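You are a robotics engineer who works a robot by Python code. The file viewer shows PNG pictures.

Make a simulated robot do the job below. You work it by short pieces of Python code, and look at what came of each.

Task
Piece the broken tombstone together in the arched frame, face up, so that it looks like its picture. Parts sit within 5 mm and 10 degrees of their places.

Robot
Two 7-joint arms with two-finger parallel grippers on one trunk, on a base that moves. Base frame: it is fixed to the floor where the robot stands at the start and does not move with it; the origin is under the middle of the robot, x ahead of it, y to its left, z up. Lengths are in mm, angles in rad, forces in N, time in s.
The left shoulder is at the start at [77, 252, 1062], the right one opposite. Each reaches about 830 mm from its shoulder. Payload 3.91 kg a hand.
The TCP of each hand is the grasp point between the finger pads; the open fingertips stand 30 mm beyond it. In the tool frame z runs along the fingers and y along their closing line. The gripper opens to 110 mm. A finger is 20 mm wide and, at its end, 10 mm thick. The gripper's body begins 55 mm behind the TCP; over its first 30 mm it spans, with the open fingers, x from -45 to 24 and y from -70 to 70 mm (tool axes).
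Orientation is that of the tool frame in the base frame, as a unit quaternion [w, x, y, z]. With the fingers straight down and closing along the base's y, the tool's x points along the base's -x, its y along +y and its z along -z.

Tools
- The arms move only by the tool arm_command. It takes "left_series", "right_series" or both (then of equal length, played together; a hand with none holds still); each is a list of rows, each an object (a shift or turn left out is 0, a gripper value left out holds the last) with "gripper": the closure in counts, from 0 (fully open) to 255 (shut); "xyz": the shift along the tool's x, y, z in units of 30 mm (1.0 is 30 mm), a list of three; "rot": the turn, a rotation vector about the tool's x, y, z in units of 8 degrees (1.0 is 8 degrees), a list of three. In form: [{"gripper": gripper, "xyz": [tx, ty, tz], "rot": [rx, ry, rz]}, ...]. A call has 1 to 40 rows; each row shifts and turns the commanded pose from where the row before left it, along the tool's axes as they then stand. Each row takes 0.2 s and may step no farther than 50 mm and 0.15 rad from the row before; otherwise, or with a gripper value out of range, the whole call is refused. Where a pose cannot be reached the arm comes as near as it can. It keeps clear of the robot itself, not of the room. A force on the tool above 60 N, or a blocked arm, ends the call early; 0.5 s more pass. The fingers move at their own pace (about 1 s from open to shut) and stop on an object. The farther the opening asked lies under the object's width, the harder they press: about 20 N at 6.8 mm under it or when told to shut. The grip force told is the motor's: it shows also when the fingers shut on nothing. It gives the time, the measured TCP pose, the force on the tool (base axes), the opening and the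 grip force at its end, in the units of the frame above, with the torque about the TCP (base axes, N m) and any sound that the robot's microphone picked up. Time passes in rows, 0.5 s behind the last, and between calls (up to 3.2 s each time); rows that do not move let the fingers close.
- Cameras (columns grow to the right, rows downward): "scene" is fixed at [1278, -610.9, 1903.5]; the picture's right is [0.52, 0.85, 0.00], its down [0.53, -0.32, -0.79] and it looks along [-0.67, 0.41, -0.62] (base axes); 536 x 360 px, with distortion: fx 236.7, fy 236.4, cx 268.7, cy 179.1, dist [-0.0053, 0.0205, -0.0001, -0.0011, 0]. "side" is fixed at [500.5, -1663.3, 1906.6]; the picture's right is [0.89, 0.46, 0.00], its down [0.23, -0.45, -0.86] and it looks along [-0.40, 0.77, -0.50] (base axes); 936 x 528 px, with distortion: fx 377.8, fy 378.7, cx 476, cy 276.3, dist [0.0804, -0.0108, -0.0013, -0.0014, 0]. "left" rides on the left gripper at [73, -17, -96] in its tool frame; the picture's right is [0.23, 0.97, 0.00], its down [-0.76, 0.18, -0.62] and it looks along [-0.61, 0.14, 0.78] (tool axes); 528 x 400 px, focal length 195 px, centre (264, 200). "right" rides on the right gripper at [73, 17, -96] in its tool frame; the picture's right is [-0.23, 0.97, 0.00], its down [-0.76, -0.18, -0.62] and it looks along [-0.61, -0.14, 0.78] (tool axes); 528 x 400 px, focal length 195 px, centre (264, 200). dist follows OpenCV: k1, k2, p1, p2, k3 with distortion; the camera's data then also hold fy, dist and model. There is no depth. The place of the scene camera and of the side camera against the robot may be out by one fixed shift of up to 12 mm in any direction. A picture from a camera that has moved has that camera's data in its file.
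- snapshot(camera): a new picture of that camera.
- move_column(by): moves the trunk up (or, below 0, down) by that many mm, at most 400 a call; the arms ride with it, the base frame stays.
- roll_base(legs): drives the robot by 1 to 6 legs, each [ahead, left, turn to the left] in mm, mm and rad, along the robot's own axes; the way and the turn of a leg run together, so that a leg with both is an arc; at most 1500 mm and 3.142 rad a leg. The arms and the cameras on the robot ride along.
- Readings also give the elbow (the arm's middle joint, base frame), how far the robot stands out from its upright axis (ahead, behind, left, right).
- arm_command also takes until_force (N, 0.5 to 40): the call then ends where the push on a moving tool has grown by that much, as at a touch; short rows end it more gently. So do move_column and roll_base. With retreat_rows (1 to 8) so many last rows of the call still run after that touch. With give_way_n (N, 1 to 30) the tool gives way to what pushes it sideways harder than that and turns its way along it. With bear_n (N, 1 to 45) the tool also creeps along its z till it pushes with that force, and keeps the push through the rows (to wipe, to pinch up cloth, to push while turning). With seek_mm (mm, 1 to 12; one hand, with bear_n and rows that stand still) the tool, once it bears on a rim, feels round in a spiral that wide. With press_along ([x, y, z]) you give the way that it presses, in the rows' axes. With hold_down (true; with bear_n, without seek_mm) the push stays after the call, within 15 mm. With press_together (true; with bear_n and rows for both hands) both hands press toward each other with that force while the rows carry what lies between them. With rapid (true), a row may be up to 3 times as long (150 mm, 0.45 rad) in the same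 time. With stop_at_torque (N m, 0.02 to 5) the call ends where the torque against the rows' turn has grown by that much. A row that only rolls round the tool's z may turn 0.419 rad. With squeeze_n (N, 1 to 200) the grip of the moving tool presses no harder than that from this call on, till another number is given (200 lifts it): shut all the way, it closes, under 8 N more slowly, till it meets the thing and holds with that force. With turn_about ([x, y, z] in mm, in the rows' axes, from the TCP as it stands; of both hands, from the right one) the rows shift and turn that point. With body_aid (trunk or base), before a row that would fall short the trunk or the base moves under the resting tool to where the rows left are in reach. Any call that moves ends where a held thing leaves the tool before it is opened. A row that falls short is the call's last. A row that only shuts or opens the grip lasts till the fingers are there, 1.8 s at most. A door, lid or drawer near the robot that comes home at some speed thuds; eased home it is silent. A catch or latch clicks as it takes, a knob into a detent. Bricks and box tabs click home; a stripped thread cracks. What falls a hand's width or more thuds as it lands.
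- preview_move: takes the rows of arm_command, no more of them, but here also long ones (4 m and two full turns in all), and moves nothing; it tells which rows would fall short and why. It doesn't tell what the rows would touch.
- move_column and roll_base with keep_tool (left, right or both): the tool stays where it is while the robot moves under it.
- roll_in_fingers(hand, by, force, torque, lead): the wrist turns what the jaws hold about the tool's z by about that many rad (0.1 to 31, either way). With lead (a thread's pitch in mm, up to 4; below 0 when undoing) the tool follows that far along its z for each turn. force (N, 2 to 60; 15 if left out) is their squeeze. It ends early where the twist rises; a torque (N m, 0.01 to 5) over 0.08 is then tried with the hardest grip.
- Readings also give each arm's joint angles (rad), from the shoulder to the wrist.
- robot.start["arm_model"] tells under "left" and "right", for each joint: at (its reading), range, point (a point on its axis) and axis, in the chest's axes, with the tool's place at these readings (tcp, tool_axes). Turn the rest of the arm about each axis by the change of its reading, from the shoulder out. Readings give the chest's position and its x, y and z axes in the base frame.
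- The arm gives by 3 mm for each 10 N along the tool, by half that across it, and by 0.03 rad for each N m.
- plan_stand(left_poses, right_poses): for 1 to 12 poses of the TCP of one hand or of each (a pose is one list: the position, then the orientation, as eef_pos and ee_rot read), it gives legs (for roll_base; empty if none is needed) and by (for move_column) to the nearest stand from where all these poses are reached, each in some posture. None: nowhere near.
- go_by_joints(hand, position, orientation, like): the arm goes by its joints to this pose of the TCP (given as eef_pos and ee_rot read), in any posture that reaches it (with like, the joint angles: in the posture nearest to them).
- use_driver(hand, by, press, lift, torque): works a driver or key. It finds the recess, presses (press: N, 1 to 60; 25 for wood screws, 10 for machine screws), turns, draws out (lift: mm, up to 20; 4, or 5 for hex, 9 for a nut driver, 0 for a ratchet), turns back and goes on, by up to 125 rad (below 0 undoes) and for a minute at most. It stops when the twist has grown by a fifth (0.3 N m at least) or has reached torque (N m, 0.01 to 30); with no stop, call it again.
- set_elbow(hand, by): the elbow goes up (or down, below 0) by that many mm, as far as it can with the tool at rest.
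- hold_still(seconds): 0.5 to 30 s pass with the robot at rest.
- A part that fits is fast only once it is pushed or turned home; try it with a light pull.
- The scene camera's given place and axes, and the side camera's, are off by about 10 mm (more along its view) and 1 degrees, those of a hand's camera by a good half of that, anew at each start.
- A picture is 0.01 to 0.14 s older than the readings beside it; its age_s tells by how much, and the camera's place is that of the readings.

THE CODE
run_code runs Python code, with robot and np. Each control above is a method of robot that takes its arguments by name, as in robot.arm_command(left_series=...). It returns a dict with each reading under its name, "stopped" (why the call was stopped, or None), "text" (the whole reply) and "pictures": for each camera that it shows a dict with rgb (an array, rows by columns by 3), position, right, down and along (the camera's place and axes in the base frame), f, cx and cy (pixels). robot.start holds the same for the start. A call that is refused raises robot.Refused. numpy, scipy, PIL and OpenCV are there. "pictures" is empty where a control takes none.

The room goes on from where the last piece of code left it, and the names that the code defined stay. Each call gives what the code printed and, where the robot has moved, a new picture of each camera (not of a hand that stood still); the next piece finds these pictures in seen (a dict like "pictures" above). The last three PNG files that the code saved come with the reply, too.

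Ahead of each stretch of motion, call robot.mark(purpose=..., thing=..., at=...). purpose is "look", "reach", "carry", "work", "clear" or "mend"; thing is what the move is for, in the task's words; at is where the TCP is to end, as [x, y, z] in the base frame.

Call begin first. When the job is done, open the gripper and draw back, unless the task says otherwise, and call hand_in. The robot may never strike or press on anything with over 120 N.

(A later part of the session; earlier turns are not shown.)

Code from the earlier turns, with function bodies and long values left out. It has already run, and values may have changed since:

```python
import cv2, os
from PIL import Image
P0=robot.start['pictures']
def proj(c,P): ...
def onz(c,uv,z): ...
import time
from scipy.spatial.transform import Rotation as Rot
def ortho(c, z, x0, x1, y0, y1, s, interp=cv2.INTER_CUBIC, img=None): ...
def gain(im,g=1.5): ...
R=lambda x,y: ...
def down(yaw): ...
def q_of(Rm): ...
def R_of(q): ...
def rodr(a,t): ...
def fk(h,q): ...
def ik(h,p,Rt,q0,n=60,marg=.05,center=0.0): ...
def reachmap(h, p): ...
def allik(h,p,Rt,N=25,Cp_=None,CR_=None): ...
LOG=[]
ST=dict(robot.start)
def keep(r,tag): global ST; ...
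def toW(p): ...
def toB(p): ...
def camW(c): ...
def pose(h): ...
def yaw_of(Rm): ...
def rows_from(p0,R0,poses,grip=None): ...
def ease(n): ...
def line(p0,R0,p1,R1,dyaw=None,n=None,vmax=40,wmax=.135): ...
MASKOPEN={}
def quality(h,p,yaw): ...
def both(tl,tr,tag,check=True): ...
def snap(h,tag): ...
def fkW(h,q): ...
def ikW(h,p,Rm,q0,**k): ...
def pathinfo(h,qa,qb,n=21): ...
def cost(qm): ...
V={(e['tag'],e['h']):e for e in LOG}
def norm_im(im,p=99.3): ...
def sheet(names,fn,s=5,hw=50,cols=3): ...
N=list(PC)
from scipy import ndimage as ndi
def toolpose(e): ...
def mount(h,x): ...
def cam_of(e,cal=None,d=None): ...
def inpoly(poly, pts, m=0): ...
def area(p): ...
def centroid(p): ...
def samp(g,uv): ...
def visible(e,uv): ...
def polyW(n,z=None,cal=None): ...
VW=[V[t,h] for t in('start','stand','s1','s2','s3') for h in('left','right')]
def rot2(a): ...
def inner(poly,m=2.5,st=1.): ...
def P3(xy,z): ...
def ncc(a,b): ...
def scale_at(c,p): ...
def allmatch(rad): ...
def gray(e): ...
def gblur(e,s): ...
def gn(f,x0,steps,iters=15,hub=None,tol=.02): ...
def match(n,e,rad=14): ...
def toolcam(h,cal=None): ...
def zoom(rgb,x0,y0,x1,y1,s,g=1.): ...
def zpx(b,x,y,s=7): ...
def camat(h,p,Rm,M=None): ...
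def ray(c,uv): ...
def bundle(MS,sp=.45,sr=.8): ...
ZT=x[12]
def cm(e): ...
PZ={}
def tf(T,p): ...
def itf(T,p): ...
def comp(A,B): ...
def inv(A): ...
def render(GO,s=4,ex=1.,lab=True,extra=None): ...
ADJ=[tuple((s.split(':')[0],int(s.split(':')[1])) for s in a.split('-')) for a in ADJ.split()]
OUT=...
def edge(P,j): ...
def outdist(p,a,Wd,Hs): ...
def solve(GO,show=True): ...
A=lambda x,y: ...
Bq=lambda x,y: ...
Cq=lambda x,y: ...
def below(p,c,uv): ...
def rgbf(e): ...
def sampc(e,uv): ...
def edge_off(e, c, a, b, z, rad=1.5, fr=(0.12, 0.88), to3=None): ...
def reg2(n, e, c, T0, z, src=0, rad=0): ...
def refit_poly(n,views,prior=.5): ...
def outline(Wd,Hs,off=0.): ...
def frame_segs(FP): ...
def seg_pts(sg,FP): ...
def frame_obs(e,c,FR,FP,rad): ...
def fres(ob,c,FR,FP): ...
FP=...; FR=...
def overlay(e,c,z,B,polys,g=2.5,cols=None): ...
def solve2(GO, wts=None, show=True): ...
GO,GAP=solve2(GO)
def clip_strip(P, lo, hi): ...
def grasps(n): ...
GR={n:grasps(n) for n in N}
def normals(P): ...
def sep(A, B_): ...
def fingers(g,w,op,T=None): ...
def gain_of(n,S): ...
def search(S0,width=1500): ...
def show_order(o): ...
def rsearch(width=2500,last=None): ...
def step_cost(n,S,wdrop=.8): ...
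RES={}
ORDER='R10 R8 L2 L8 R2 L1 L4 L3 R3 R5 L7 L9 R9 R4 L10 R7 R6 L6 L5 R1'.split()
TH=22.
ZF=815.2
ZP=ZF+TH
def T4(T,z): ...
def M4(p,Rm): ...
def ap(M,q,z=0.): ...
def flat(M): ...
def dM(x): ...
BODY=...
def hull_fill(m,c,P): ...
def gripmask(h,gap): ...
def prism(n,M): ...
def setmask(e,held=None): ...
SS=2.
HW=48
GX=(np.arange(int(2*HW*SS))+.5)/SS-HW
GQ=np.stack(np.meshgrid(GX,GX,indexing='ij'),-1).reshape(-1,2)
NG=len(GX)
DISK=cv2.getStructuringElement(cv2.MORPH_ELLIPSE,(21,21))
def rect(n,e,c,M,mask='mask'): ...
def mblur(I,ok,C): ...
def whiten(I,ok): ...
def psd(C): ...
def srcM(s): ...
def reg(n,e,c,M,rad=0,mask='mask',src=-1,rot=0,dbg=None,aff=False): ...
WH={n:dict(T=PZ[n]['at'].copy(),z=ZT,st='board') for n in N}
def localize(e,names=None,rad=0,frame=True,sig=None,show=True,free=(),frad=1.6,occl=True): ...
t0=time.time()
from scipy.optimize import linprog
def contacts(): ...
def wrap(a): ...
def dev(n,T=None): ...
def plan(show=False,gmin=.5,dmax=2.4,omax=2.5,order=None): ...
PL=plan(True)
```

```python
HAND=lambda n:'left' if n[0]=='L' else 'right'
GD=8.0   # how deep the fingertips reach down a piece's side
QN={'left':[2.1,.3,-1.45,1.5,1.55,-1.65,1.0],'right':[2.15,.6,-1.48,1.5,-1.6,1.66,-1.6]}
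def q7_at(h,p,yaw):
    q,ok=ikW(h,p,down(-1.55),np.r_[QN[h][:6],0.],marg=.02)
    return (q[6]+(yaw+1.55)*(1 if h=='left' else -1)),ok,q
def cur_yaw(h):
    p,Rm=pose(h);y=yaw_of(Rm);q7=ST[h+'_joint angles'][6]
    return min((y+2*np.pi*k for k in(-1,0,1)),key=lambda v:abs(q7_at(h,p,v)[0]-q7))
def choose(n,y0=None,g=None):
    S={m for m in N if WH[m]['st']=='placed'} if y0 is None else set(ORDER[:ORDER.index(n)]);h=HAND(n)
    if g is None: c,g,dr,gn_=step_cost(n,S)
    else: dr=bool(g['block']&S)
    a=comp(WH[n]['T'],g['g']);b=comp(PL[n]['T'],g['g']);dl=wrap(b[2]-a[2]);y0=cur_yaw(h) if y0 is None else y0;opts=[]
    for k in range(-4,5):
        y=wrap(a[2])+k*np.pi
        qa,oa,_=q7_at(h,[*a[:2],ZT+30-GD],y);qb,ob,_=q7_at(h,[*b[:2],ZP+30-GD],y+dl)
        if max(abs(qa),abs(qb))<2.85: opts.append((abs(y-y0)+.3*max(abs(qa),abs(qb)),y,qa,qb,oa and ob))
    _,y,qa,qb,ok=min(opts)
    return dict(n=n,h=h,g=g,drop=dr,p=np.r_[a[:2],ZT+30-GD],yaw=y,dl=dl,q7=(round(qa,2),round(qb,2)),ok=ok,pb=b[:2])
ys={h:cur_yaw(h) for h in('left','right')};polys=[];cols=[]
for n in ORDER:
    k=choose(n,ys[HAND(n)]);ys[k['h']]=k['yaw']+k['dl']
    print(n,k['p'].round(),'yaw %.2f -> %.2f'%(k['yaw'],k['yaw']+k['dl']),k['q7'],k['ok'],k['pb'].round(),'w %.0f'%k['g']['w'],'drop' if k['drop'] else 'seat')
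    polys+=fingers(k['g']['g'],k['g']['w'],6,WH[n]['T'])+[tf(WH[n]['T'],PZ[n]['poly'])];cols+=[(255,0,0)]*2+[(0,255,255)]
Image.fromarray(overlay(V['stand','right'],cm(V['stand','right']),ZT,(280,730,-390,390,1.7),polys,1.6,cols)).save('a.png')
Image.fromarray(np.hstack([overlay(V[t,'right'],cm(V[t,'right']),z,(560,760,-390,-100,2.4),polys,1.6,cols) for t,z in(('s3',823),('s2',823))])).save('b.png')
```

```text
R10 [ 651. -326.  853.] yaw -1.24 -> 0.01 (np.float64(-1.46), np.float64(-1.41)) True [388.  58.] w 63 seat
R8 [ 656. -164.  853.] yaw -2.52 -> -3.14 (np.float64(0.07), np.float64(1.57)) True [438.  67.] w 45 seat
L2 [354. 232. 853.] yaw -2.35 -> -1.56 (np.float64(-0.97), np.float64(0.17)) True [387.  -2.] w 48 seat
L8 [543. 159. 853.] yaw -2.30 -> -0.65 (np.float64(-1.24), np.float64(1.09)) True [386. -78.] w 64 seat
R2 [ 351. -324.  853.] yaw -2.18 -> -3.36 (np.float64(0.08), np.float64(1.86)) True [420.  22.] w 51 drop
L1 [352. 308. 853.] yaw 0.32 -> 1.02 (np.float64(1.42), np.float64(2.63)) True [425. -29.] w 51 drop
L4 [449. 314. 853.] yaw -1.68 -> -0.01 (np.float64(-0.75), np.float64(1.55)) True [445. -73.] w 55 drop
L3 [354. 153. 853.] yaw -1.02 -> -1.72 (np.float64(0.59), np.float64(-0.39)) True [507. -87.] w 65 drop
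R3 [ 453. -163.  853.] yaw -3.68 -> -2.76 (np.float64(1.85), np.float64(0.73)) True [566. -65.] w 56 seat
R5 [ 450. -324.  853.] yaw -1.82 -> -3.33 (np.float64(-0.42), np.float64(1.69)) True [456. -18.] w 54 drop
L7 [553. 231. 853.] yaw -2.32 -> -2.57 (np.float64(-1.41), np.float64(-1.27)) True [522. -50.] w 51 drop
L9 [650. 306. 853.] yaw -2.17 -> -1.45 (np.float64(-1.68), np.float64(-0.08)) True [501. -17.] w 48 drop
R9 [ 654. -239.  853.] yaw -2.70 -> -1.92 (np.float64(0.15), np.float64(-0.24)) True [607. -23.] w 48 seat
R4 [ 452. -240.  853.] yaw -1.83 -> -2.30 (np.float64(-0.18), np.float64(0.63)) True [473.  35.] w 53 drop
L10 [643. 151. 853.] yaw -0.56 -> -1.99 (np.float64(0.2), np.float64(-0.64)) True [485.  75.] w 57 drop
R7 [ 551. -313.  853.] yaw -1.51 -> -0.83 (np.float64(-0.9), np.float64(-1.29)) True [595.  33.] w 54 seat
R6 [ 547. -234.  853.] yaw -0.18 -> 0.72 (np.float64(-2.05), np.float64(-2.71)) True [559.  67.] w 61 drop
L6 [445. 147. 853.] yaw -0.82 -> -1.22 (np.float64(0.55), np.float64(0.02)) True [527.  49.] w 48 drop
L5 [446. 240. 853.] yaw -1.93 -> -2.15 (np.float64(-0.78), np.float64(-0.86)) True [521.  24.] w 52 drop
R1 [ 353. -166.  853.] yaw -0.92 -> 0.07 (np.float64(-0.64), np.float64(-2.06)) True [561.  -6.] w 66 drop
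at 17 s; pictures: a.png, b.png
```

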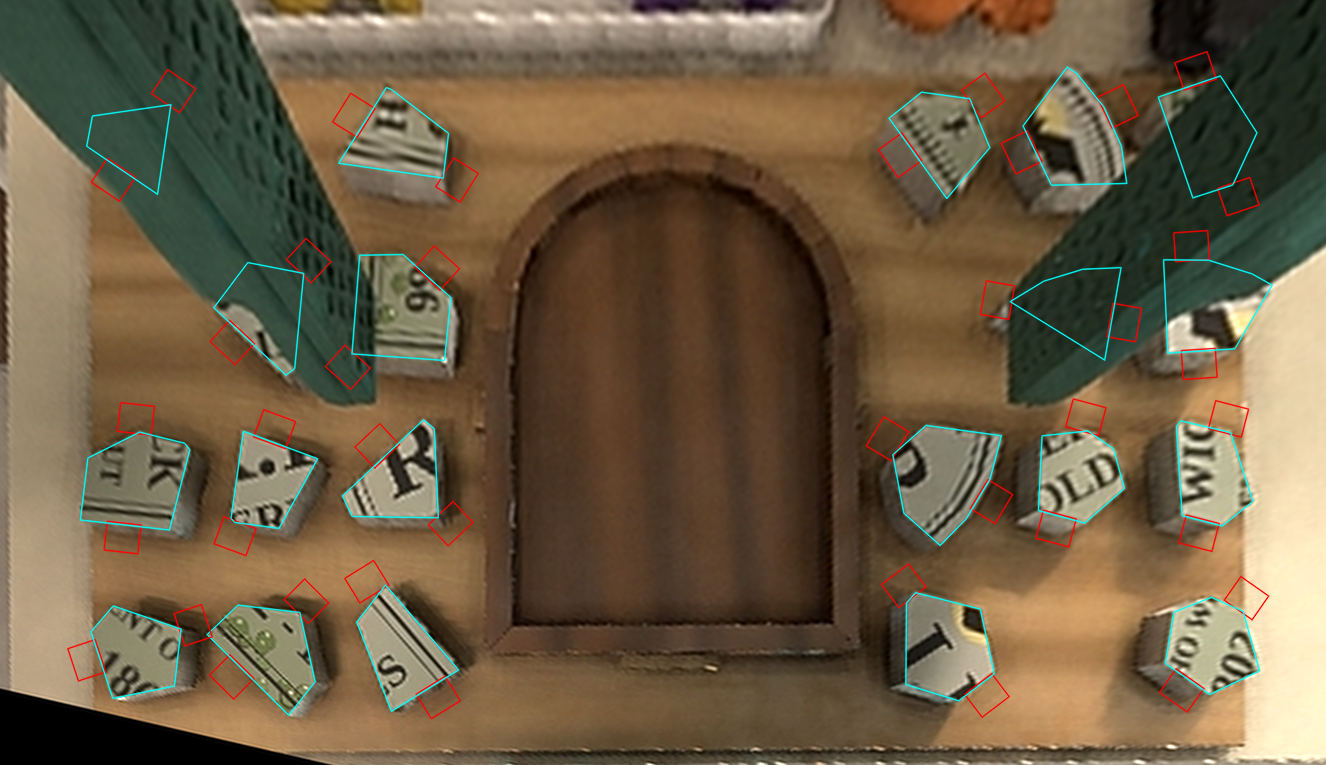

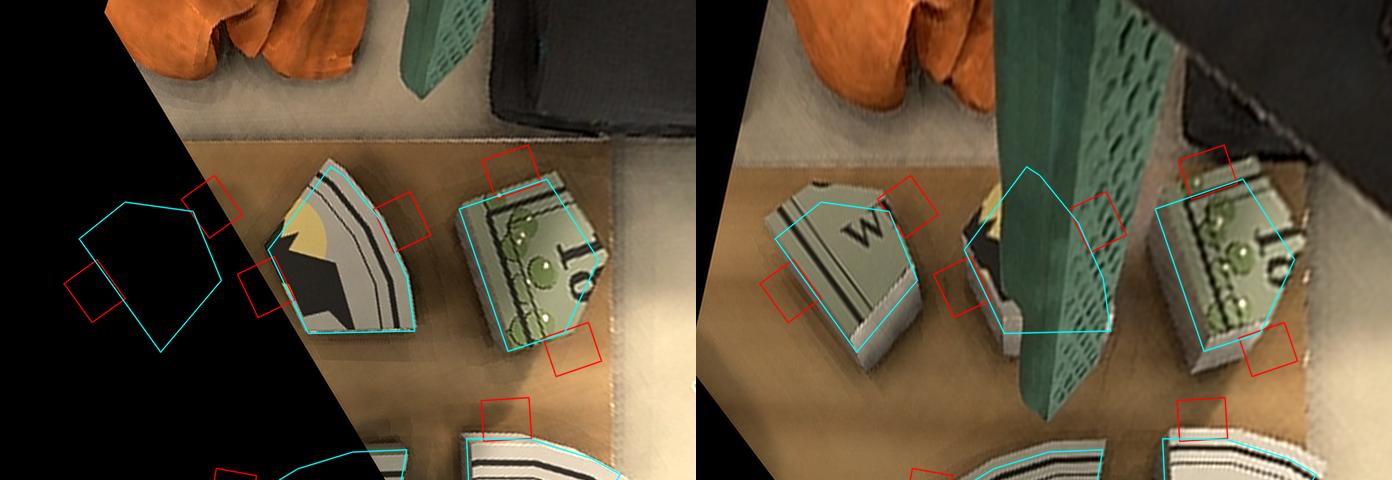

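```python
def sweep(ea,eb,uvs,zs=np.arange(790,960,2.),r=7):
    ca,cb=cm(ea),cm(eb);g=np.stack(np.meshgrid(np.arange(-r,r+1),np.arange(-r,r+1)),-1).reshape(-1,2);out=[]
    for uv in uvs:
        q=uv+g;a=samp(gblur(ea,1.),q);sc=[]
        for z in zs:
            u=proj(cb,onz(ca,q,z));sc.append(ncc(a,samp(gblur(eb,.6),u)) if visible(eb,u).all() else -1)
        k=int(np.argmax(sc))
        if sc[k]>.85 and a.std()>2: out.append(np.r_[onz(ca,uv,zs[k])[0],sc[k]])
    return np.array(out)
o=sweep(V['s3','right'],V['s2','right'],[np.array([x,y]) for x in range(390,521,16) for y in range(12,200,16)],r=12)
print(o[np.argsort(-o[:,2])][:25].round(1))
Image.fromarray(zoom(P0['side']['rgb'],700,260,860,400,6,1.6)).save('a.png')
cs=camW(P0['side'])
for v in(-150,-200,-250):
    d=ray(cs,[772,312])[0];print((cs['position']+d*(v-cs['position'][1])/d[1]).round())
```

```text
[[ 740.3 -169.5  844.     0.9]
 [ 750.6 -163.3  842.     0.9]
 [ 762.  -165.6  840.     0.9]
 [ 772.6 -169.3  840.     0.9]
 [ 755.1 -179.9  838.     0.9]
 [ 745.3 -175.6  838.     0.9]
 [ 737.3 -190.7  836.     0.9]
 [ 678.8 -196.9  832.     0.9]
 [ 734.  -172.5  828.     0.9]
 [ 747.7 -186.4  806.     0.9]
 [ 729.1 -164.   806.     0.9]
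 [ 740.6 -156.9  804.     0.9]
 [ 739.6 -167.9  804.     0.9]
 [ 751.1 -172.3  802.     0.9]
 [ 739.8 -179.1  802.     0.9]
 [ 730.1 -173.5  802.     1. ]
 [ 730.8 -184.5  798.     1. ]
 [ 721.3 -178.6  798.     0.9]
 [ 741.1 -190.9  798.     1. ]
 [ 724.2 -165.9  796.     0.9]
 [ 720.4 -190.7  796.     1. ]
 [ 708.9 -197.6  796.     0.9]]
[ 845. -150.  881.]
[ 818. -200.  911.]
[ 791. -250.  940.]
at 17 s; pictures: a.png
```

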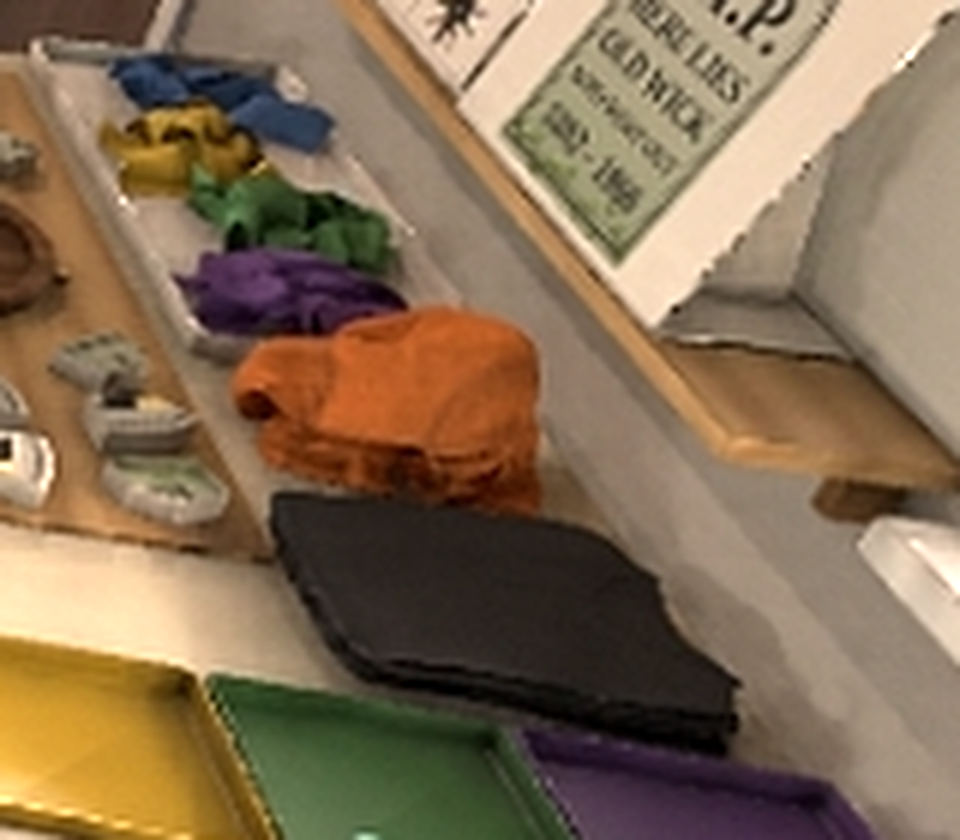

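```python
def gripmask(h,gap):
    m=np.zeros((400,528),np.uint8);cv2.fillPoly(m,[np.array(BODY[h],np.int32)],1);c=toolcam(h)
    for sg in(-1,1):
        for z0,t0,z1,t1,w in((30,10,10,11,10),(12,11,5,17,10.3),(5,17,-45,17,10.5),(-42,19,-56,19,14)):
            hull_fill(m,c,[[x,sg*(gap/2+y),z] for x in(-w,w) for z,t in((z0,t0),(z1,t1)) for y in(0,t)])
    return m
cnt=lambda gap:int(round(255*(1-gap/110)))
LAST={}   # newest located picture of each hand, valid while that hand rests
def toolM(e):
    p,Rm=e['tp'];d=e.get('d',np.zeros(6));return M4(p+d[:3],Rot.from_rotvec(d[3:]/1000).as_matrix()@Rm)
def now(h):
    if LAST.get(h) is not None: M=toolM(LAST[h]);return M[:3,3],M[:3,:3]
    return pose(h)
def look(h,tag,held=None):
    e=snap(h,tag);e['tp']=toolpose(e);setmask(e,held);LAST[h]=e;return e
def brief(h):
    print('t %.1f'%ST['clock'],'stopped:',ST['stopped'],'| pos',pose(h)[0].round(1),'gap',ST[h+'_finger_gap'],'grip',ST[h+'_grasp_force'],'F',ST[h+'_wrist_force'],'q',ST[h+'_joint angles'],[l for l in ST['text'].split('\n') if 'sound' in l or 'hear' in l or 'short' in l or 'mean' in l])
def run(h,rows,pre=True,**kw):
    if pre:
        t=robot.preview_move(**{h+'_series':rows})['text']
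        if 'every row is in reach' not in t: raise RuntimeError(t)
    r=robot.arm_command(**{h+'_series':rows},**kw);keep(r,'');LAST[h]=None;brief(h);return r
def sm(t): t=np.clip(t,0,1);return t*t*(3-2*t)
def transit(p0,R0,p1,R1,dyaw,zmin,vmax=42):
    ps=line(p0,R0,p1,R1,dyaw,vmax=vmax);n=len(ps);D=np.linalg.norm((p1-p0)[:2])
    if D>60:
        for i,(p,Rm) in enumerate(ps):
            w=min(sm((i+1)/2.5),sm((n-1-i)/3.));p[2]+=max(0,zmin-p[2])*w
    return ps
def reach_rows(k):
    h=k['h'];p0,R0=now(h);top=k['p']+[0,0,28];dy=k['yaw']-cur_yaw(h);dy=wrap(k['yaw']-yaw_of(R0))+2*np.pi*round((dy-wrap(k['yaw']-yaw_of(R0)))/(2*np.pi))
    ps=transit(p0,R0,top,down(k['yaw']),dy,892)+[(k['p']+[0,0,z],down(k['yaw'])) for z in(16,5,0)]
    return rows_from(p0,R0,ps,[cnt(k['g']['w']+13)]+[None]*(len(ps)-1))
K={}
def reach(n,k=None):
    k=K[n]=k or choose(n);rows=reach_rows(k)
    robot.mark(purpose='reach',thing='tombstone piece',at=toB(k['p']).tolist())
    run(k['h'],rows);return at_piece(n)
def at_piece(n):
    k=K[n];h=k['h'];e=look(h,n+'-open');loc=localize(e,free=(n,),rad=3)
    WH[n]['T']=loc[n]['T'];M=toolM(e);rel=np.linalg.inv(M)@T4(comp(WH[n]['T'],k['g']['g']),ZT)
    a=np.degrees((flat(rel)[2]+np.pi/2)%np.pi-np.pi/2);a=np.degrees((np.arctan2(rel[1,0],rel[0,0])+np.pi/2)%np.pi-np.pi/2)
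    print('grip point in tool axes',(rel[:3,3]-[0,0,30-GD]).round(2),'turn %.1f°'%a,'tilt',(M[2,:2]*1000).round(1),'tool',M[:3,3].round(1),'aim',k['p'].round(1))
    k['e0']=e;k['rel']=rel;return e
def view(e,n,M=None,fn='a.png',s=5,hw=60,extra=()):
    M=T4(WH[n]['T'],WH[n]['z']) if M is None else M;u,v,z=M[:3,3];B=(u-hw,u+hw,v-hw,v+hw,s)
    g=200/np.percentile(ortho(cm(e),z,u-18,u+18,v-18,v+18,1).max(2),85)
    im=overlay(e,cm(e),z,B,[ap(M,PZ[n]['poly'])[:,:2]]+list(extra),g,[(0,255,255)]+[(255,0,0)]*len(extra))
    if fn: Image.fromarray(im).save(fn)
    return im
for h in('left','right'): LAST[h]=V['s3',h]
e=reach('R10');view(e,'R10');
```

```text
t 19.5 stopped: None | pos [ 652.1 -327.   853.1] gap 76.2 grip 0.0 F [-0.6, 0.0, 0.9] q [2.058, 0.644, -1.496, 1.072, -1.639, 1.571, -1.471] []
cam d [ 0.87  0.42 -0.31 -0.02 -0.06  0.03] frame edges 0 rms 0.00
  R7 -0.2 +0.0 -0.1° s0.997 q0.97 | R9 -0.0 -0.2 -0.0° s1.002 q1.00 | R10 -0.2 -0.2 -0.1° s1.000 q0.99
grip point in tool axes [ 1.76 -0.58 -0.38] turn 0.1° tilt [0.  0.9] tool [ 652.3 -327.6  852.7] aim [ 651.3 -325.9  853.1]
at 20 s; pictures: scene, right, side, a.png
```

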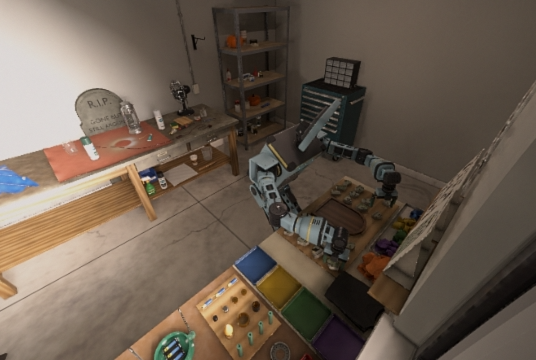

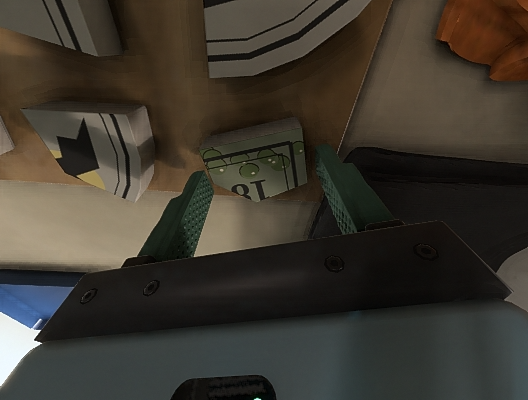

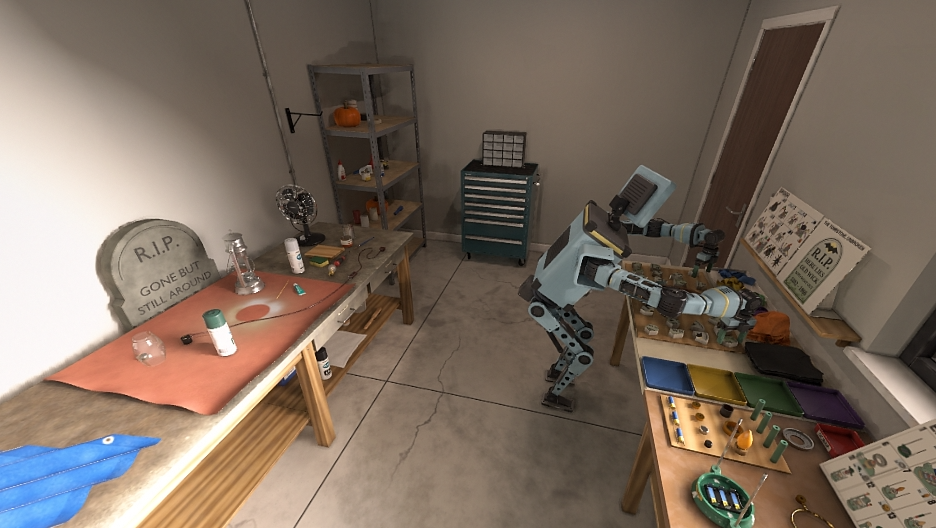

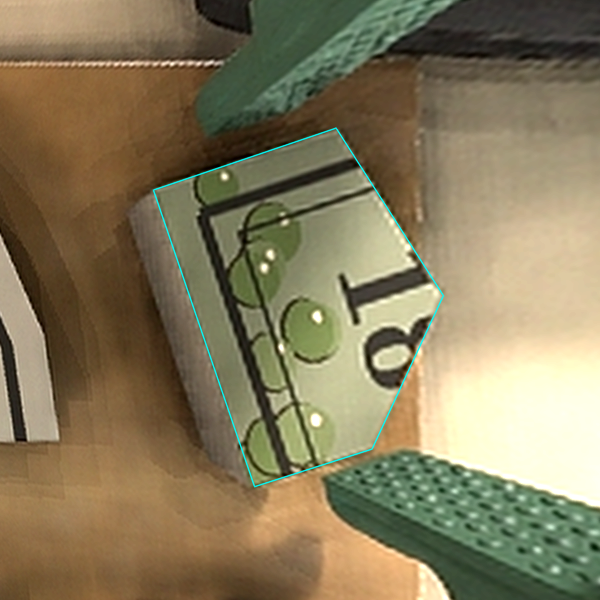

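```python
def adopt(n,e):
    # the close view becomes the piece's template and refines its outline
    T=WH[n]['T'].copy();PZ[n]['src'].append((e,T,ZT));PZ[n]['views'].append((e,cm(e),T,ZT,None))
    old=PZ[n]['poly'].copy()
    for i in range(2): PZ[n]['poly'],info=refit_poly(n,PZ[n]['views'])
    print('outline moved by',np.linalg.norm(PZ[n]['poly']-old,axis=1).round(1))
def inhand(n,e,Mr,rad=3,sz=.25,st=4.):
    c=toolcam(e['h']);e2=dict(e);e2['mask']=e['gmask'];M=Mr
    o=reg(n,e2,c,M,rad=rad,rot=6 if rad else 0,aff=True)
    def f(x): return np.r_[(proj(c,ap(Mr@dM(x),o['K']))-o['uv']).ravel()/.06,x[2]/sz,x[3:5]/st]
    x,r,H=gn(f,np.zeros(6),[.05,.05,.05,1,1,1],iters=20)
    print('in hand: shift',x[:3].round(2),'tilt mrad',x[3:5].round(1),'turn %.2f°'%np.degrees(x[5]/1000),'q %.2f'%o['ncc'],'res',np.abs(r[:8]*.06).max().round(2))
    return Mr@dM(x)
def grab(n,fix=True):
    k=K[n];h=k['h'];e0=k['e0'];adopt(n,e0);Mr=np.linalg.inv(toolM(e0))@T4(WH[n]['T'],ZT)
    rows=[];d=k['rel'][:3,3]-[0,0,30-GD]
    if fix and (abs(d[0])>2 or abs(d[2])>1.2 or abs(d[1])>3):
        rows=[{'xyz':[float(v) for v in d/30]},{}];Mr=M4(-d,np.eye(3))@Mr
    robot.mark(purpose='reach',thing='tombstone piece',at=toB(k['p']).tolist())
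    run(h,rows+[{'gripper':255}],pre=False)
    e=look(h,n+'-shut');k['Mr']=inhand(n,e,Mr,sz=.4);WH[n]['st']='held';setmask(e,(n,k['Mr']));localize(e,frame=False)
    M=toolM(e)@k['Mr'];print('piece top at',M[:3,3].round(2),'tilt',(M[2,:2]*1000).round(1),'width',round(k['g']['w'],1),'depth %.1f'%(30-k['Mr'][2,3]));return e
e=grab('R10');view(e,'R10',toolM(e)@K['R10']['Mr']);
```

```text
outline moved by [0.1 0.3 0.2 0.1 0.1]
t 20.7 stopped: None | pos [ 651.1 -326.3  853.3] gap 62.4 grip 20.0 F [-0.1, -0.4, 0.3] q [2.058, 0.646, -1.496, 1.077, -1.639, 1.571, -1.468] ['left_mean force: [0.02, 0.06, -0.17]', 'right_mean force: [0.02, 0.15, -0.21]']
in hand: shift [ 0.83  0.47 -0.09] tilt mrad [0.5 0.9] turn 0.13° q 0.99 res 0.01
cam d [1.13 0.16 0.39 0.02 0.06 0.03] frame edges 0 rms 0.00
  R7 -0.1 +0.1 +0.1° s0.996 q0.98 | R9 -0.1 -0.2 -0.0° s0.998 q1.00
piece top at [ 650.97 -319.93  830.83] tilt [-2.2 -0.5] width 63.1 depth 8.3
at 21 s; pictures: scene, right, side, a.png
```

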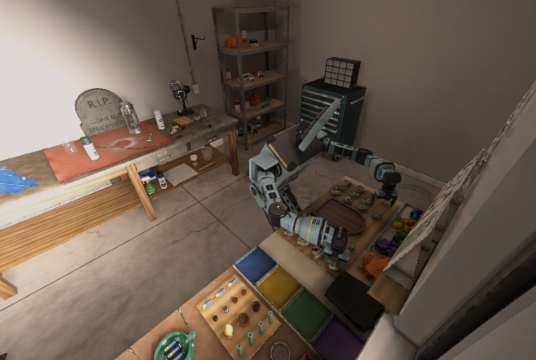

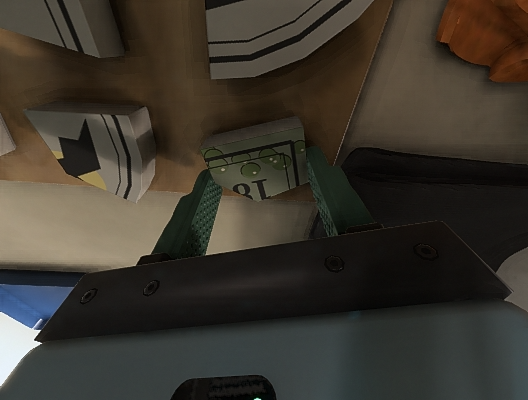

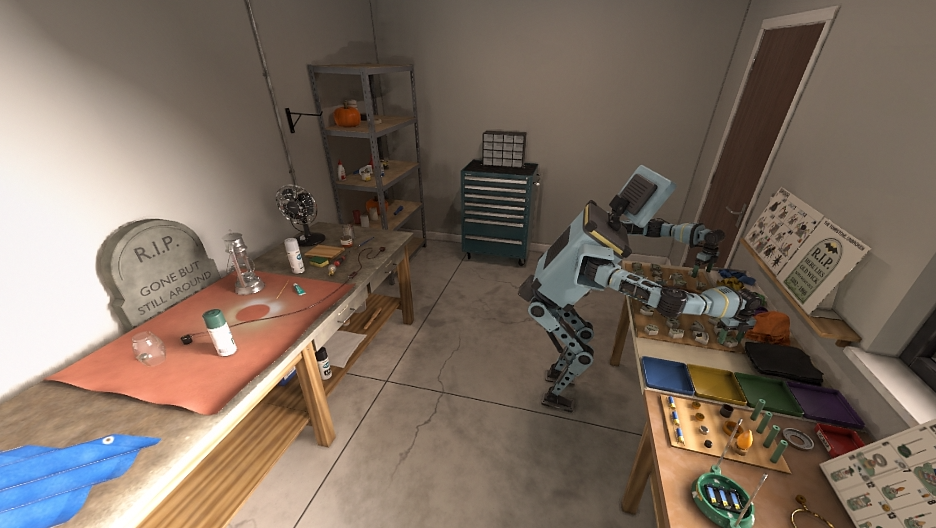

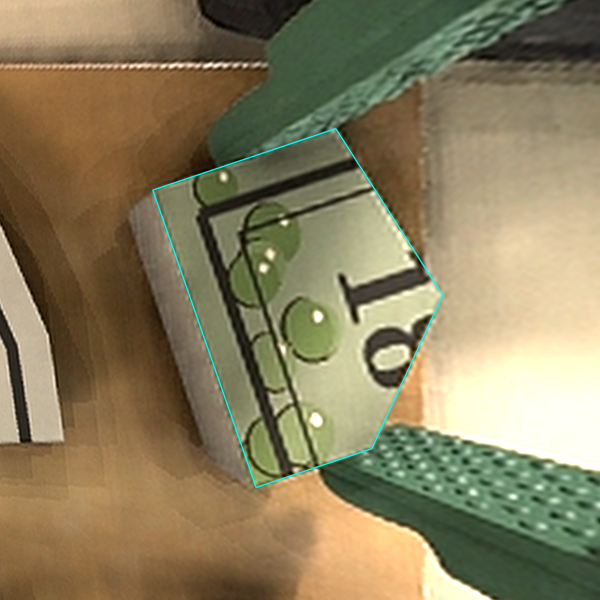

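```python
def placed(): return [m for m in N if WH[m]['st']=='placed']
def near(n,T=None,d=8):
    P=tf(PL[n]['T'] if T is None else T,PZ[n]['poly']);return [m for m in placed() if sep(P,tf(WH[m]['T'],PZ[m]['poly']))<d]
def tool_for(n,T,ztop): return T4(T,ztop)@np.linalg.inv(K[n]['Mr'])
def entry(n): return PL[n]['T']+np.r_[PL[n]['off'],0]
def carry(n):
    global PL,GO,GAP
    k=K[n];h=k['h'];GO,GAP=solve2(GO,show=False);PL=plan();p0,R0=now(h)
    zh=(ZP if near(n) else FP['z'])+5+TH;Mt=tool_for(n,entry(n),zh);p1,R1=Mt[:3,3],Mt[:3,:3]
    dy=wrap(yaw_of(R1)-yaw_of(R0));up=p0+[0,0,27];top=np.r_[p1[:2],max(p1[2]+7,893)]
    ps=[(p0+[0,0,9],R0),(up,R0)]+transit(up,R0,top,R1,dy,898)+[(p1+(top-p1)*.35,R1),(p1,R1),(p1,R1)]
    robot.mark(purpose='carry',thing='tombstone piece',at=toB(tool_for(n,PL[n]['T'],ZP)[:3,3]).tolist())
    run(h,rows_from(p0,R0,ps));return check(n,'hover')
def gaps(n,T,M=None):
    P=tf(T,PZ[n]['poly']);out={m:round(float(sep(P,tf(WH[m]['T'],PZ[m]['poly']))),2) for m in near(n,T,6)}
    O=tf(FR,outline(FP['W'],FP['Hs']));Nn=normals(O);dd=((O*Nn).sum(1)-(P@Nn.T).max(0))
    for nm,js in(('wallR',[0]),('arch',list(range(1,13))),('wallL',[13]),('foot',[14])):
        if dd[js].min()<6: out[nm]=round(float(dd[js].min()),2)
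    return out
def check(n,tag,upd=True):
    k=K[n];h=k['h'];e=look(h,n+'-'+tag,(n,k['Mr']));k['Mr']=inhand(n,e,k['Mr'],rad=0,sz=.2,st=3);setmask(e,(n,k['Mr']))
    loc=localize(e)
    M=toolM(e)@k['Mr'];T=flat(M);T[2]=PL[n]['T'][2]+wrap(T[2]-PL[n]['T'][2]);k['T']=T;k['z']=M[2,3];k['e']=e
    print('piece: off goal',(T-PL[n]['T'])[:2].round(2),'%.2f°'%np.degrees(T[2]-PL[n]['T'][2]),'entry',PL[n]['off'].round(1),'bottom over floor %.2f'%(M[2,3]-ZP),'tilt',(M[2,:2]*1000).round(1),'gaps',gaps(n,T))
    return e
def scene(e,n=None,fn='a.png',s=4,hw=95,z=None):
    c=cm(e);u,v=(PL[n]['T'][:2] if n in PL else WH[n]['T'][:2]);z=ZP if z is None else z;B=(u-hw,u+hw,v-hw,v+hw,s);polys=[];cols=[]
    def add(P,col): polys.append(onz(c,proj(c,P),z)[:,:2]);cols.append(col)
    for kk in(0,1): add(P3(tf(FR,outline(FP['W'],FP['Hs'],kk*FP['rim'])),FP['z']),(0,255,0))
    for m in placed(): add(P3(tf(WH[m]['T'],PZ[m]['poly']),WH[m]['z']),(0,255,255))
    if WH[n]['st']=='held': add(ap(toolM(e)@K[n]['Mr'],PZ[n]['poly']),(255,0,0))
    raw=ortho(c,z,*B[:4],1);im=overlay(e,c,z,B,polys,215/np.percentile(raw.max(2),97),cols)
    if fn: Image.fromarray(im).save(fn)
    return im
e=carry('R10');scene(e,'R10',z=FP['z']);
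```

```text
t 24.7 stopped: None | pos [392.6  53.7 877.3] gap 62.4 grip 19.7 F [0.0, -0.2, -0.1] q [2.119, 0.098, -1.536, 1.824, -1.578, 1.606, -1.417] []
in hand: shift [-0.02 -0.02 -0.05] tilt mrad [2.3 1.1] turn 0.08° q 0.97 res 0.04
cam d [ 0.08 -0.28  0.04 -0.38 -0.02 -0.13] frame edges 15 rms 0.67
  L3 +0.0 +0.0 -0.0° s0.999 q0.99 | L5 +0.0 -0.0 -0.0° s0.998 q0.99 | L6 +0.0 +0.1 -0.0° s1.000 q0.99 | R3 +0.0 -0.0 -0.1° s0.998 q0.99 | R4 +0.1 +0.0 -0.2° s0.994 q0.95
piece: off goal [ 2.59 -2.95] -0.10° entry [ 1.9 -1.9] bottom over floor 16.72 tilt [-2.3  3.5] gaps {'wallL': 3.15, 'foot': 2.87}
at 25 s; pictures: scene, right, side, a.png
```

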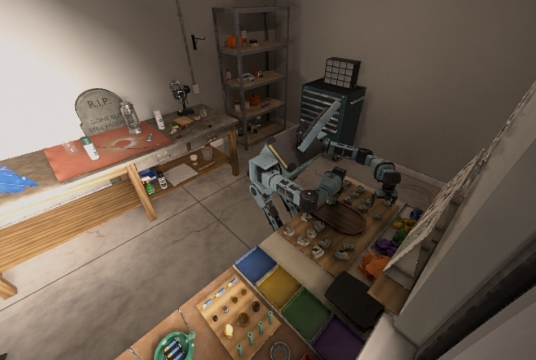

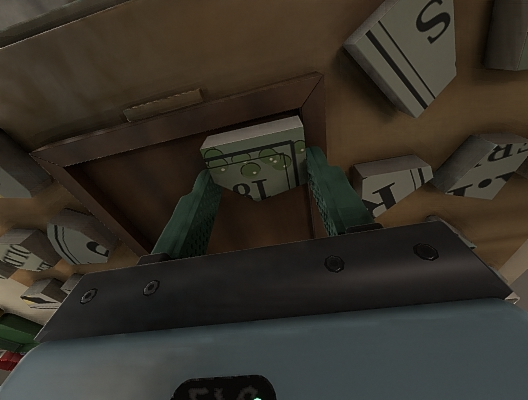

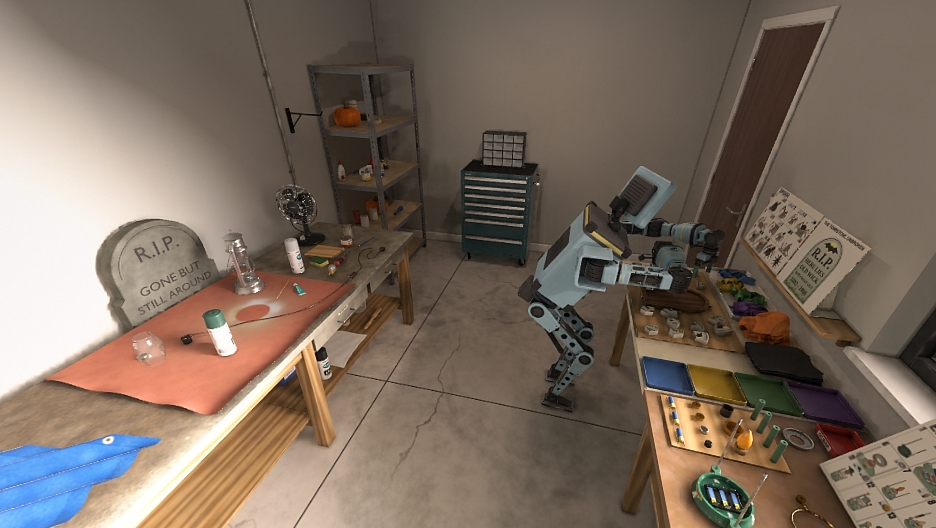

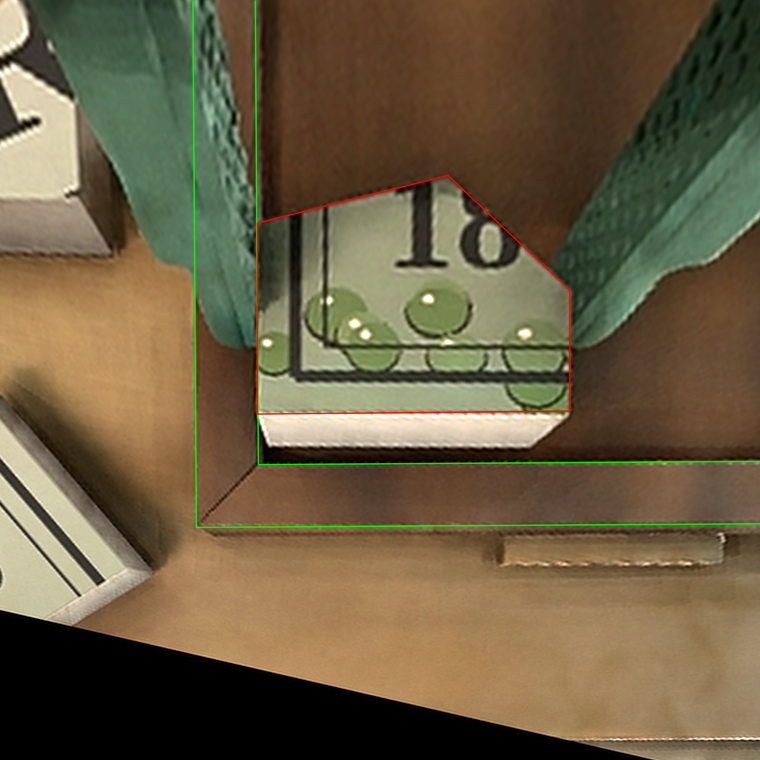

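```python
def steps(n,wps):
    # rows through piece poses (planar pose, top height), from the located pose
    k=K[n];p0,R0=now(k['h']);ps=[]
    for T,z in wps: M=tool_for(n,T,z);ps.append((M[:3,3],M[:3,:3]))
    return rows_from(p0,R0,ps)
def zstop(n):
    k=K[n];depth=30-k['Mr'][2,3]
    return ZP+(depth+1.5 if k['drop'] else .9)
def lower(n,slide=1.,uf=5):
    k=K[n];E=entry(n);Tg=PL[n]['T'];z0=k['z'];z1=zstop(n);Ts=E+(Tg-E)*slide
    m=max(2,int(np.ceil((z0-z1-2)/4.5)))
    wps=[(E,z0-2)]+[(E,z) for z in np.linspace(z0-2,z1+.5,m+1)[1:]]+[((E+Ts)/2,z1),(Ts,z1)]
    robot.mark(purpose='carry',thing='tombstone piece',at=toB(tool_for(n,Tg,z1)[:3,3]).tolist())
    run(k['h'],steps(n,wps),pre=False,until_force=uf);return check(n,'low')
e=lower('R10');scene(e,'R10',z=FP['z']);
```

```text
t 26.5 stopped: stopped in row 6 (right hand): the force on the tool changed by as much as was asked; the commanded pose now lies on the row's line, as far along as the tool got | pos [390.6  56.7 861.6] gap 62.4 grip 20.0 F [-0.3, 0.2, -0.9] q [2.096, 0.089, -1.559, 1.82, -1.607, 1.588, -1.412] []
in hand: shift [0.01 0.02 0.01] tilt mrad [0.4 0.8] turn -0.02° q 0.97 res 0.01
cam d [-0.49  0.93 -0.19  1.07 -0.17 -0.38] frame edges 12 rms 0.57
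  L3 +0.0 +0.1 -0.0° s1.000 q0.99 | L5 -0.1 -0.1 -0.1° s0.997 q0.99 | L6 -0.1 +0.1 -0.2° s0.998 q0.99 | R3 +0.1 +0.0 -0.2° s1.000 q0.99
piece: off goal [ 1.03 -0.24] -0.12° entry [ 1.9 -1.9] bottom over floor 1.66 tilt [-3.7  4.7] gaps {'wallL': 0.42, 'foot': 1.34}
at 26 s; pictures: scene, right, side, a.png
```

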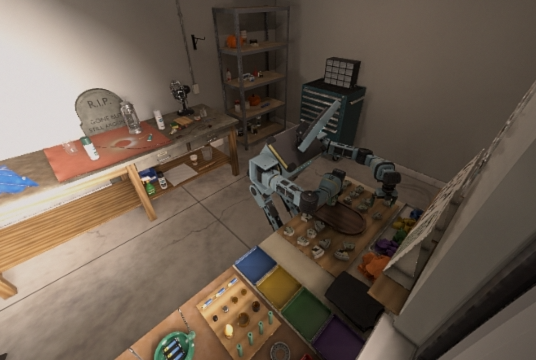

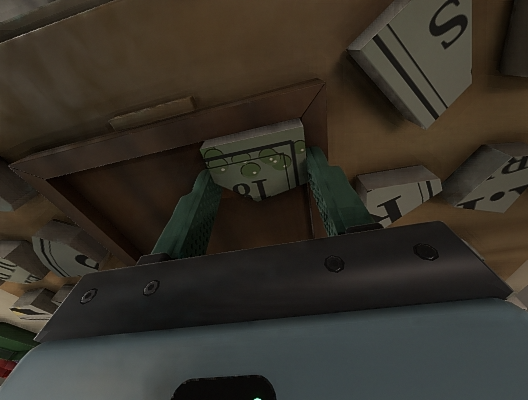

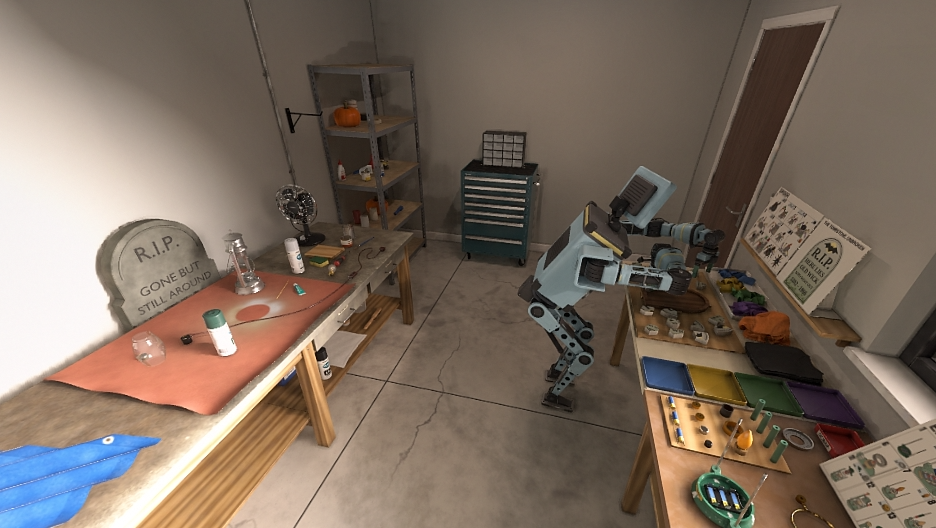

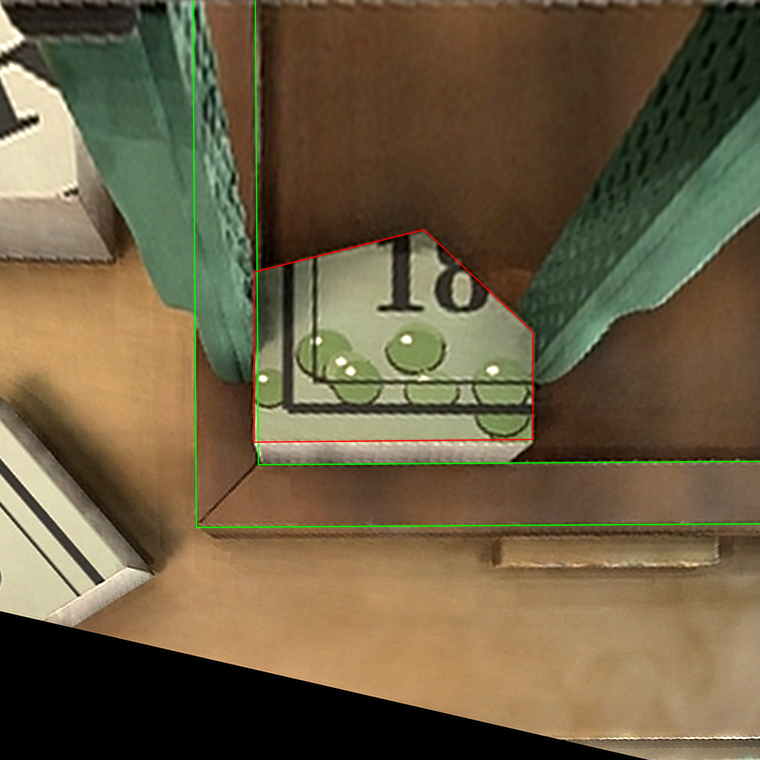

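```python
def settle(n,dT=None,uf=4,dz=-.7):
    k=K[n];Tg=PL[n]['T'] if dT is None else k['T']+dT
    wps=[(Tg,k['z'])] if k['drop'] else [(Tg,max(ZP+.5,k['z']-.6)),(Tg,ZP+dz)]
    robot.mark(purpose='carry',thing='tombstone piece',at=toB(tool_for(n,*wps[-1])[:3,3]).tolist())
    run(k['h'],steps(n,wps),pre=False,until_force=uf);return check(n,'set')
e=settle('R10',np.array([-1.0,0,np.radians(.1)]));print(ST['text'][:600])
```

```text
t 27.4 stopped: stopped in row 2 (right hand): the force on the tool changed by as much as was asked; the commanded pose now lies on the row's line, as far along as the tool got | pos [389.7  56.5 862.6] gap 62.4 grip 19.9 F [-0.2, -0.9, 0.2] q [2.096, 0.094, -1.559, 1.831, -1.613, 1.583, -1.407] []
in hand: shift [-0. -0. -0.] tilt mrad [0.5 0.6] turn -0.02° q 0.97 res 0.01
cam d [ 0.45 -0.29 -0.91  0.25 -0.29 -0.02] frame edges 13 rms 0.39
  L3 -0.1 +0.2 -0.1° s1.001 q0.99 | L5 -0.1 -0.0 -0.1° s0.997 q0.99 | L6 -0.1 +0.1 -0.4° s0.998 q0.99 | R3 -0.2 +0.0 -0.1° s1.001 q0.98
piece: off goal [ 0.53 -0.71] -0.17° entry [ 1.9 -1.9] bottom over floor 1.97 tilt [2.8 2. ] gaps {'wallL': 0.87, 'foot': 0.86}
clock: 27.4
left_eef_pos: [742.2, 515.6, 904.8]
left_ee_rot: [-0.002, 0.281, 0.96, 0.0]
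left_wrist_force: [0.3, 0.2, 0.2]
left_wrist_torque: [0.02, 0.01, -0.02]
left_finger_gap: 110.0
left_grasp_force: 0.0
left_joint angles: [2.077, 0.421, -1.339, 1.141, 1.436, -1.742, -0.093]
left_elbow: [458.7, 628.2, 1045.5]
right_eef_pos: [526.3, 330.7, 862.6]
right_ee_rot: [0.002, -0.113, 0.994, 0.004]
right_wrist_force: [-0.2, -0.9, 0.2]
right_wrist_torque: [-0.02, 0.01, -0.04]
right_finger_gap: 62.4
right_grasp_force: 19.9
right_joint angles: [2.096, 0.094, -1.559, 1.831, -1.613, 1.583, -1.407]
right_el
at 27 s; pictures: scene, side
```

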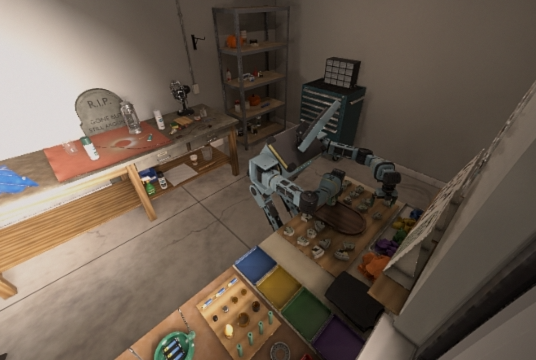

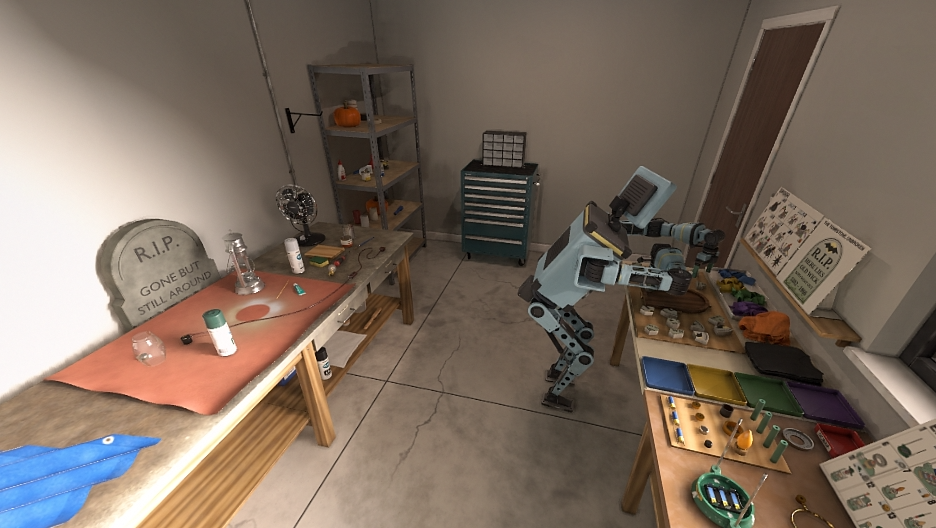

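```python
E={x['tag']:x for x in LOG}
def vprofile(e,c,a,b,z0,z1):
    zs=np.arange(z0,z1,.1);t=np.linspace(.2,.8,30)
    return zs,np.array([samp(gray(e),proj(c,P3(a+(b-a)*t[:,None],z))).mean() for z in zs])
def peaks(zs,I,k=3):
    g=np.abs(ndi.gaussian_filter1d(I,4,order=1));i=[j for j in range(1,len(g)-1) if g[j]>g[j-1] and g[j]>=g[j+1]]
    i=sorted(i,key=lambda j:-g[j])[:k];return [(round(float(zs[j]),1),round(float(g[j]*10),1)) for j in sorted(i)]
eh=E['R10-hover'];M=toolM(eh)@K['R10']['Mr'];a,b=edge(ap(M,PZ['R10']['poly'])[:,:2],0);print('held piece top',M[2,3].round(1),peaks(*vprofile(eh,cm(eh),a,b,825,860)))
O=tf(FR,outline(FP['W'],FP['Hs']));O2=tf(FR,outline(FP['W'],FP['Hs'],FP['rim']))
for t in('R10-hover','R10-low','R10-set'):
    x=E[t];a,b=edge(O,0);print(t,'right wall inside',peaks(*vprofile(x,cm(x),a,a+(b-a)*.4,805,832)))
x=V['s3','left'];a,b=edge(O,1);print('s3 arch',peaks(*vprofile(x,cm(x),a,b,805,832)))
x=V['s1','right'];a,b=edge(O,13);print('s1',peaks(*vprofile(x,cm(x),b,b+(a-b)*.2,805,832)))
for t,n in(('R10-open','R7'),('R10-hover','L6'),('R10-hover','L3'),('R10-hover','R3')):
    x=E[t];P=tf(WH[n]['T'],PZ[n]['poly']);Nn=normals(P);c=cm(x);j=((c['position'][:2]-P)*Nn).sum(1).argmax();print(t,n,peaks(*vprofile(x,c,*edge(P,j),800,836)))
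x=E['R10-set'];c=toolcam('right');bx=(170,100,370,240);im=zoom(x['c']['rgb'],*bx,6,2.5)
for sg in(-1,1):
    y=sg*x['gap']/2
    for P in([[9.4,y,0],[9.4,y,30],[9.4,y+sg*10,30],[9.4,y+sg*10,12]],):
        cv2.polylines(im,[np.round((proj(c,P)+.5-bx[:2])*6-.5).astype(np.int32)],False,(255,0,0),1)
Image.fromarray(im).save('a.png')
```

```text
held piece top 853.9 [(831.3, 24.4), (851.0, 4.6), (853.3, 21.6)]
R10-hover right wall inside [(815.2, 2.6), (827.0, 20.6), (828.8, 1.7)]
R10-low right wall inside [(809.8, 1.8), (815.1, 2.3), (827.1, 20.9)]
R10-set right wall inside [(810.0, 1.6), (815.1, 2.7), (827.1, 20.1)]
s3 arch [(811.7, 1.7), (815.6, 7.3), (827.3, 27.1)]
s1 [(815.4, 8.1), (821.8, 2.5), (827.2, 14.5)]
R10-open R7 [(810.3, 28.8), (831.3, 12.2), (832.9, 8.3)]
R10-hover L6 [(808.8, 5.9), (810.9, 11.7), (831.2, 15.8)]
R10-hover L3 [(810.5, 5.9), (829.7, 1.9), (831.9, 3.9)]
R10-hover R3 [(811.1, 2.9), (821.9, 2.6), (830.6, 9.6)]
at 27 s; pictures: a.png
```

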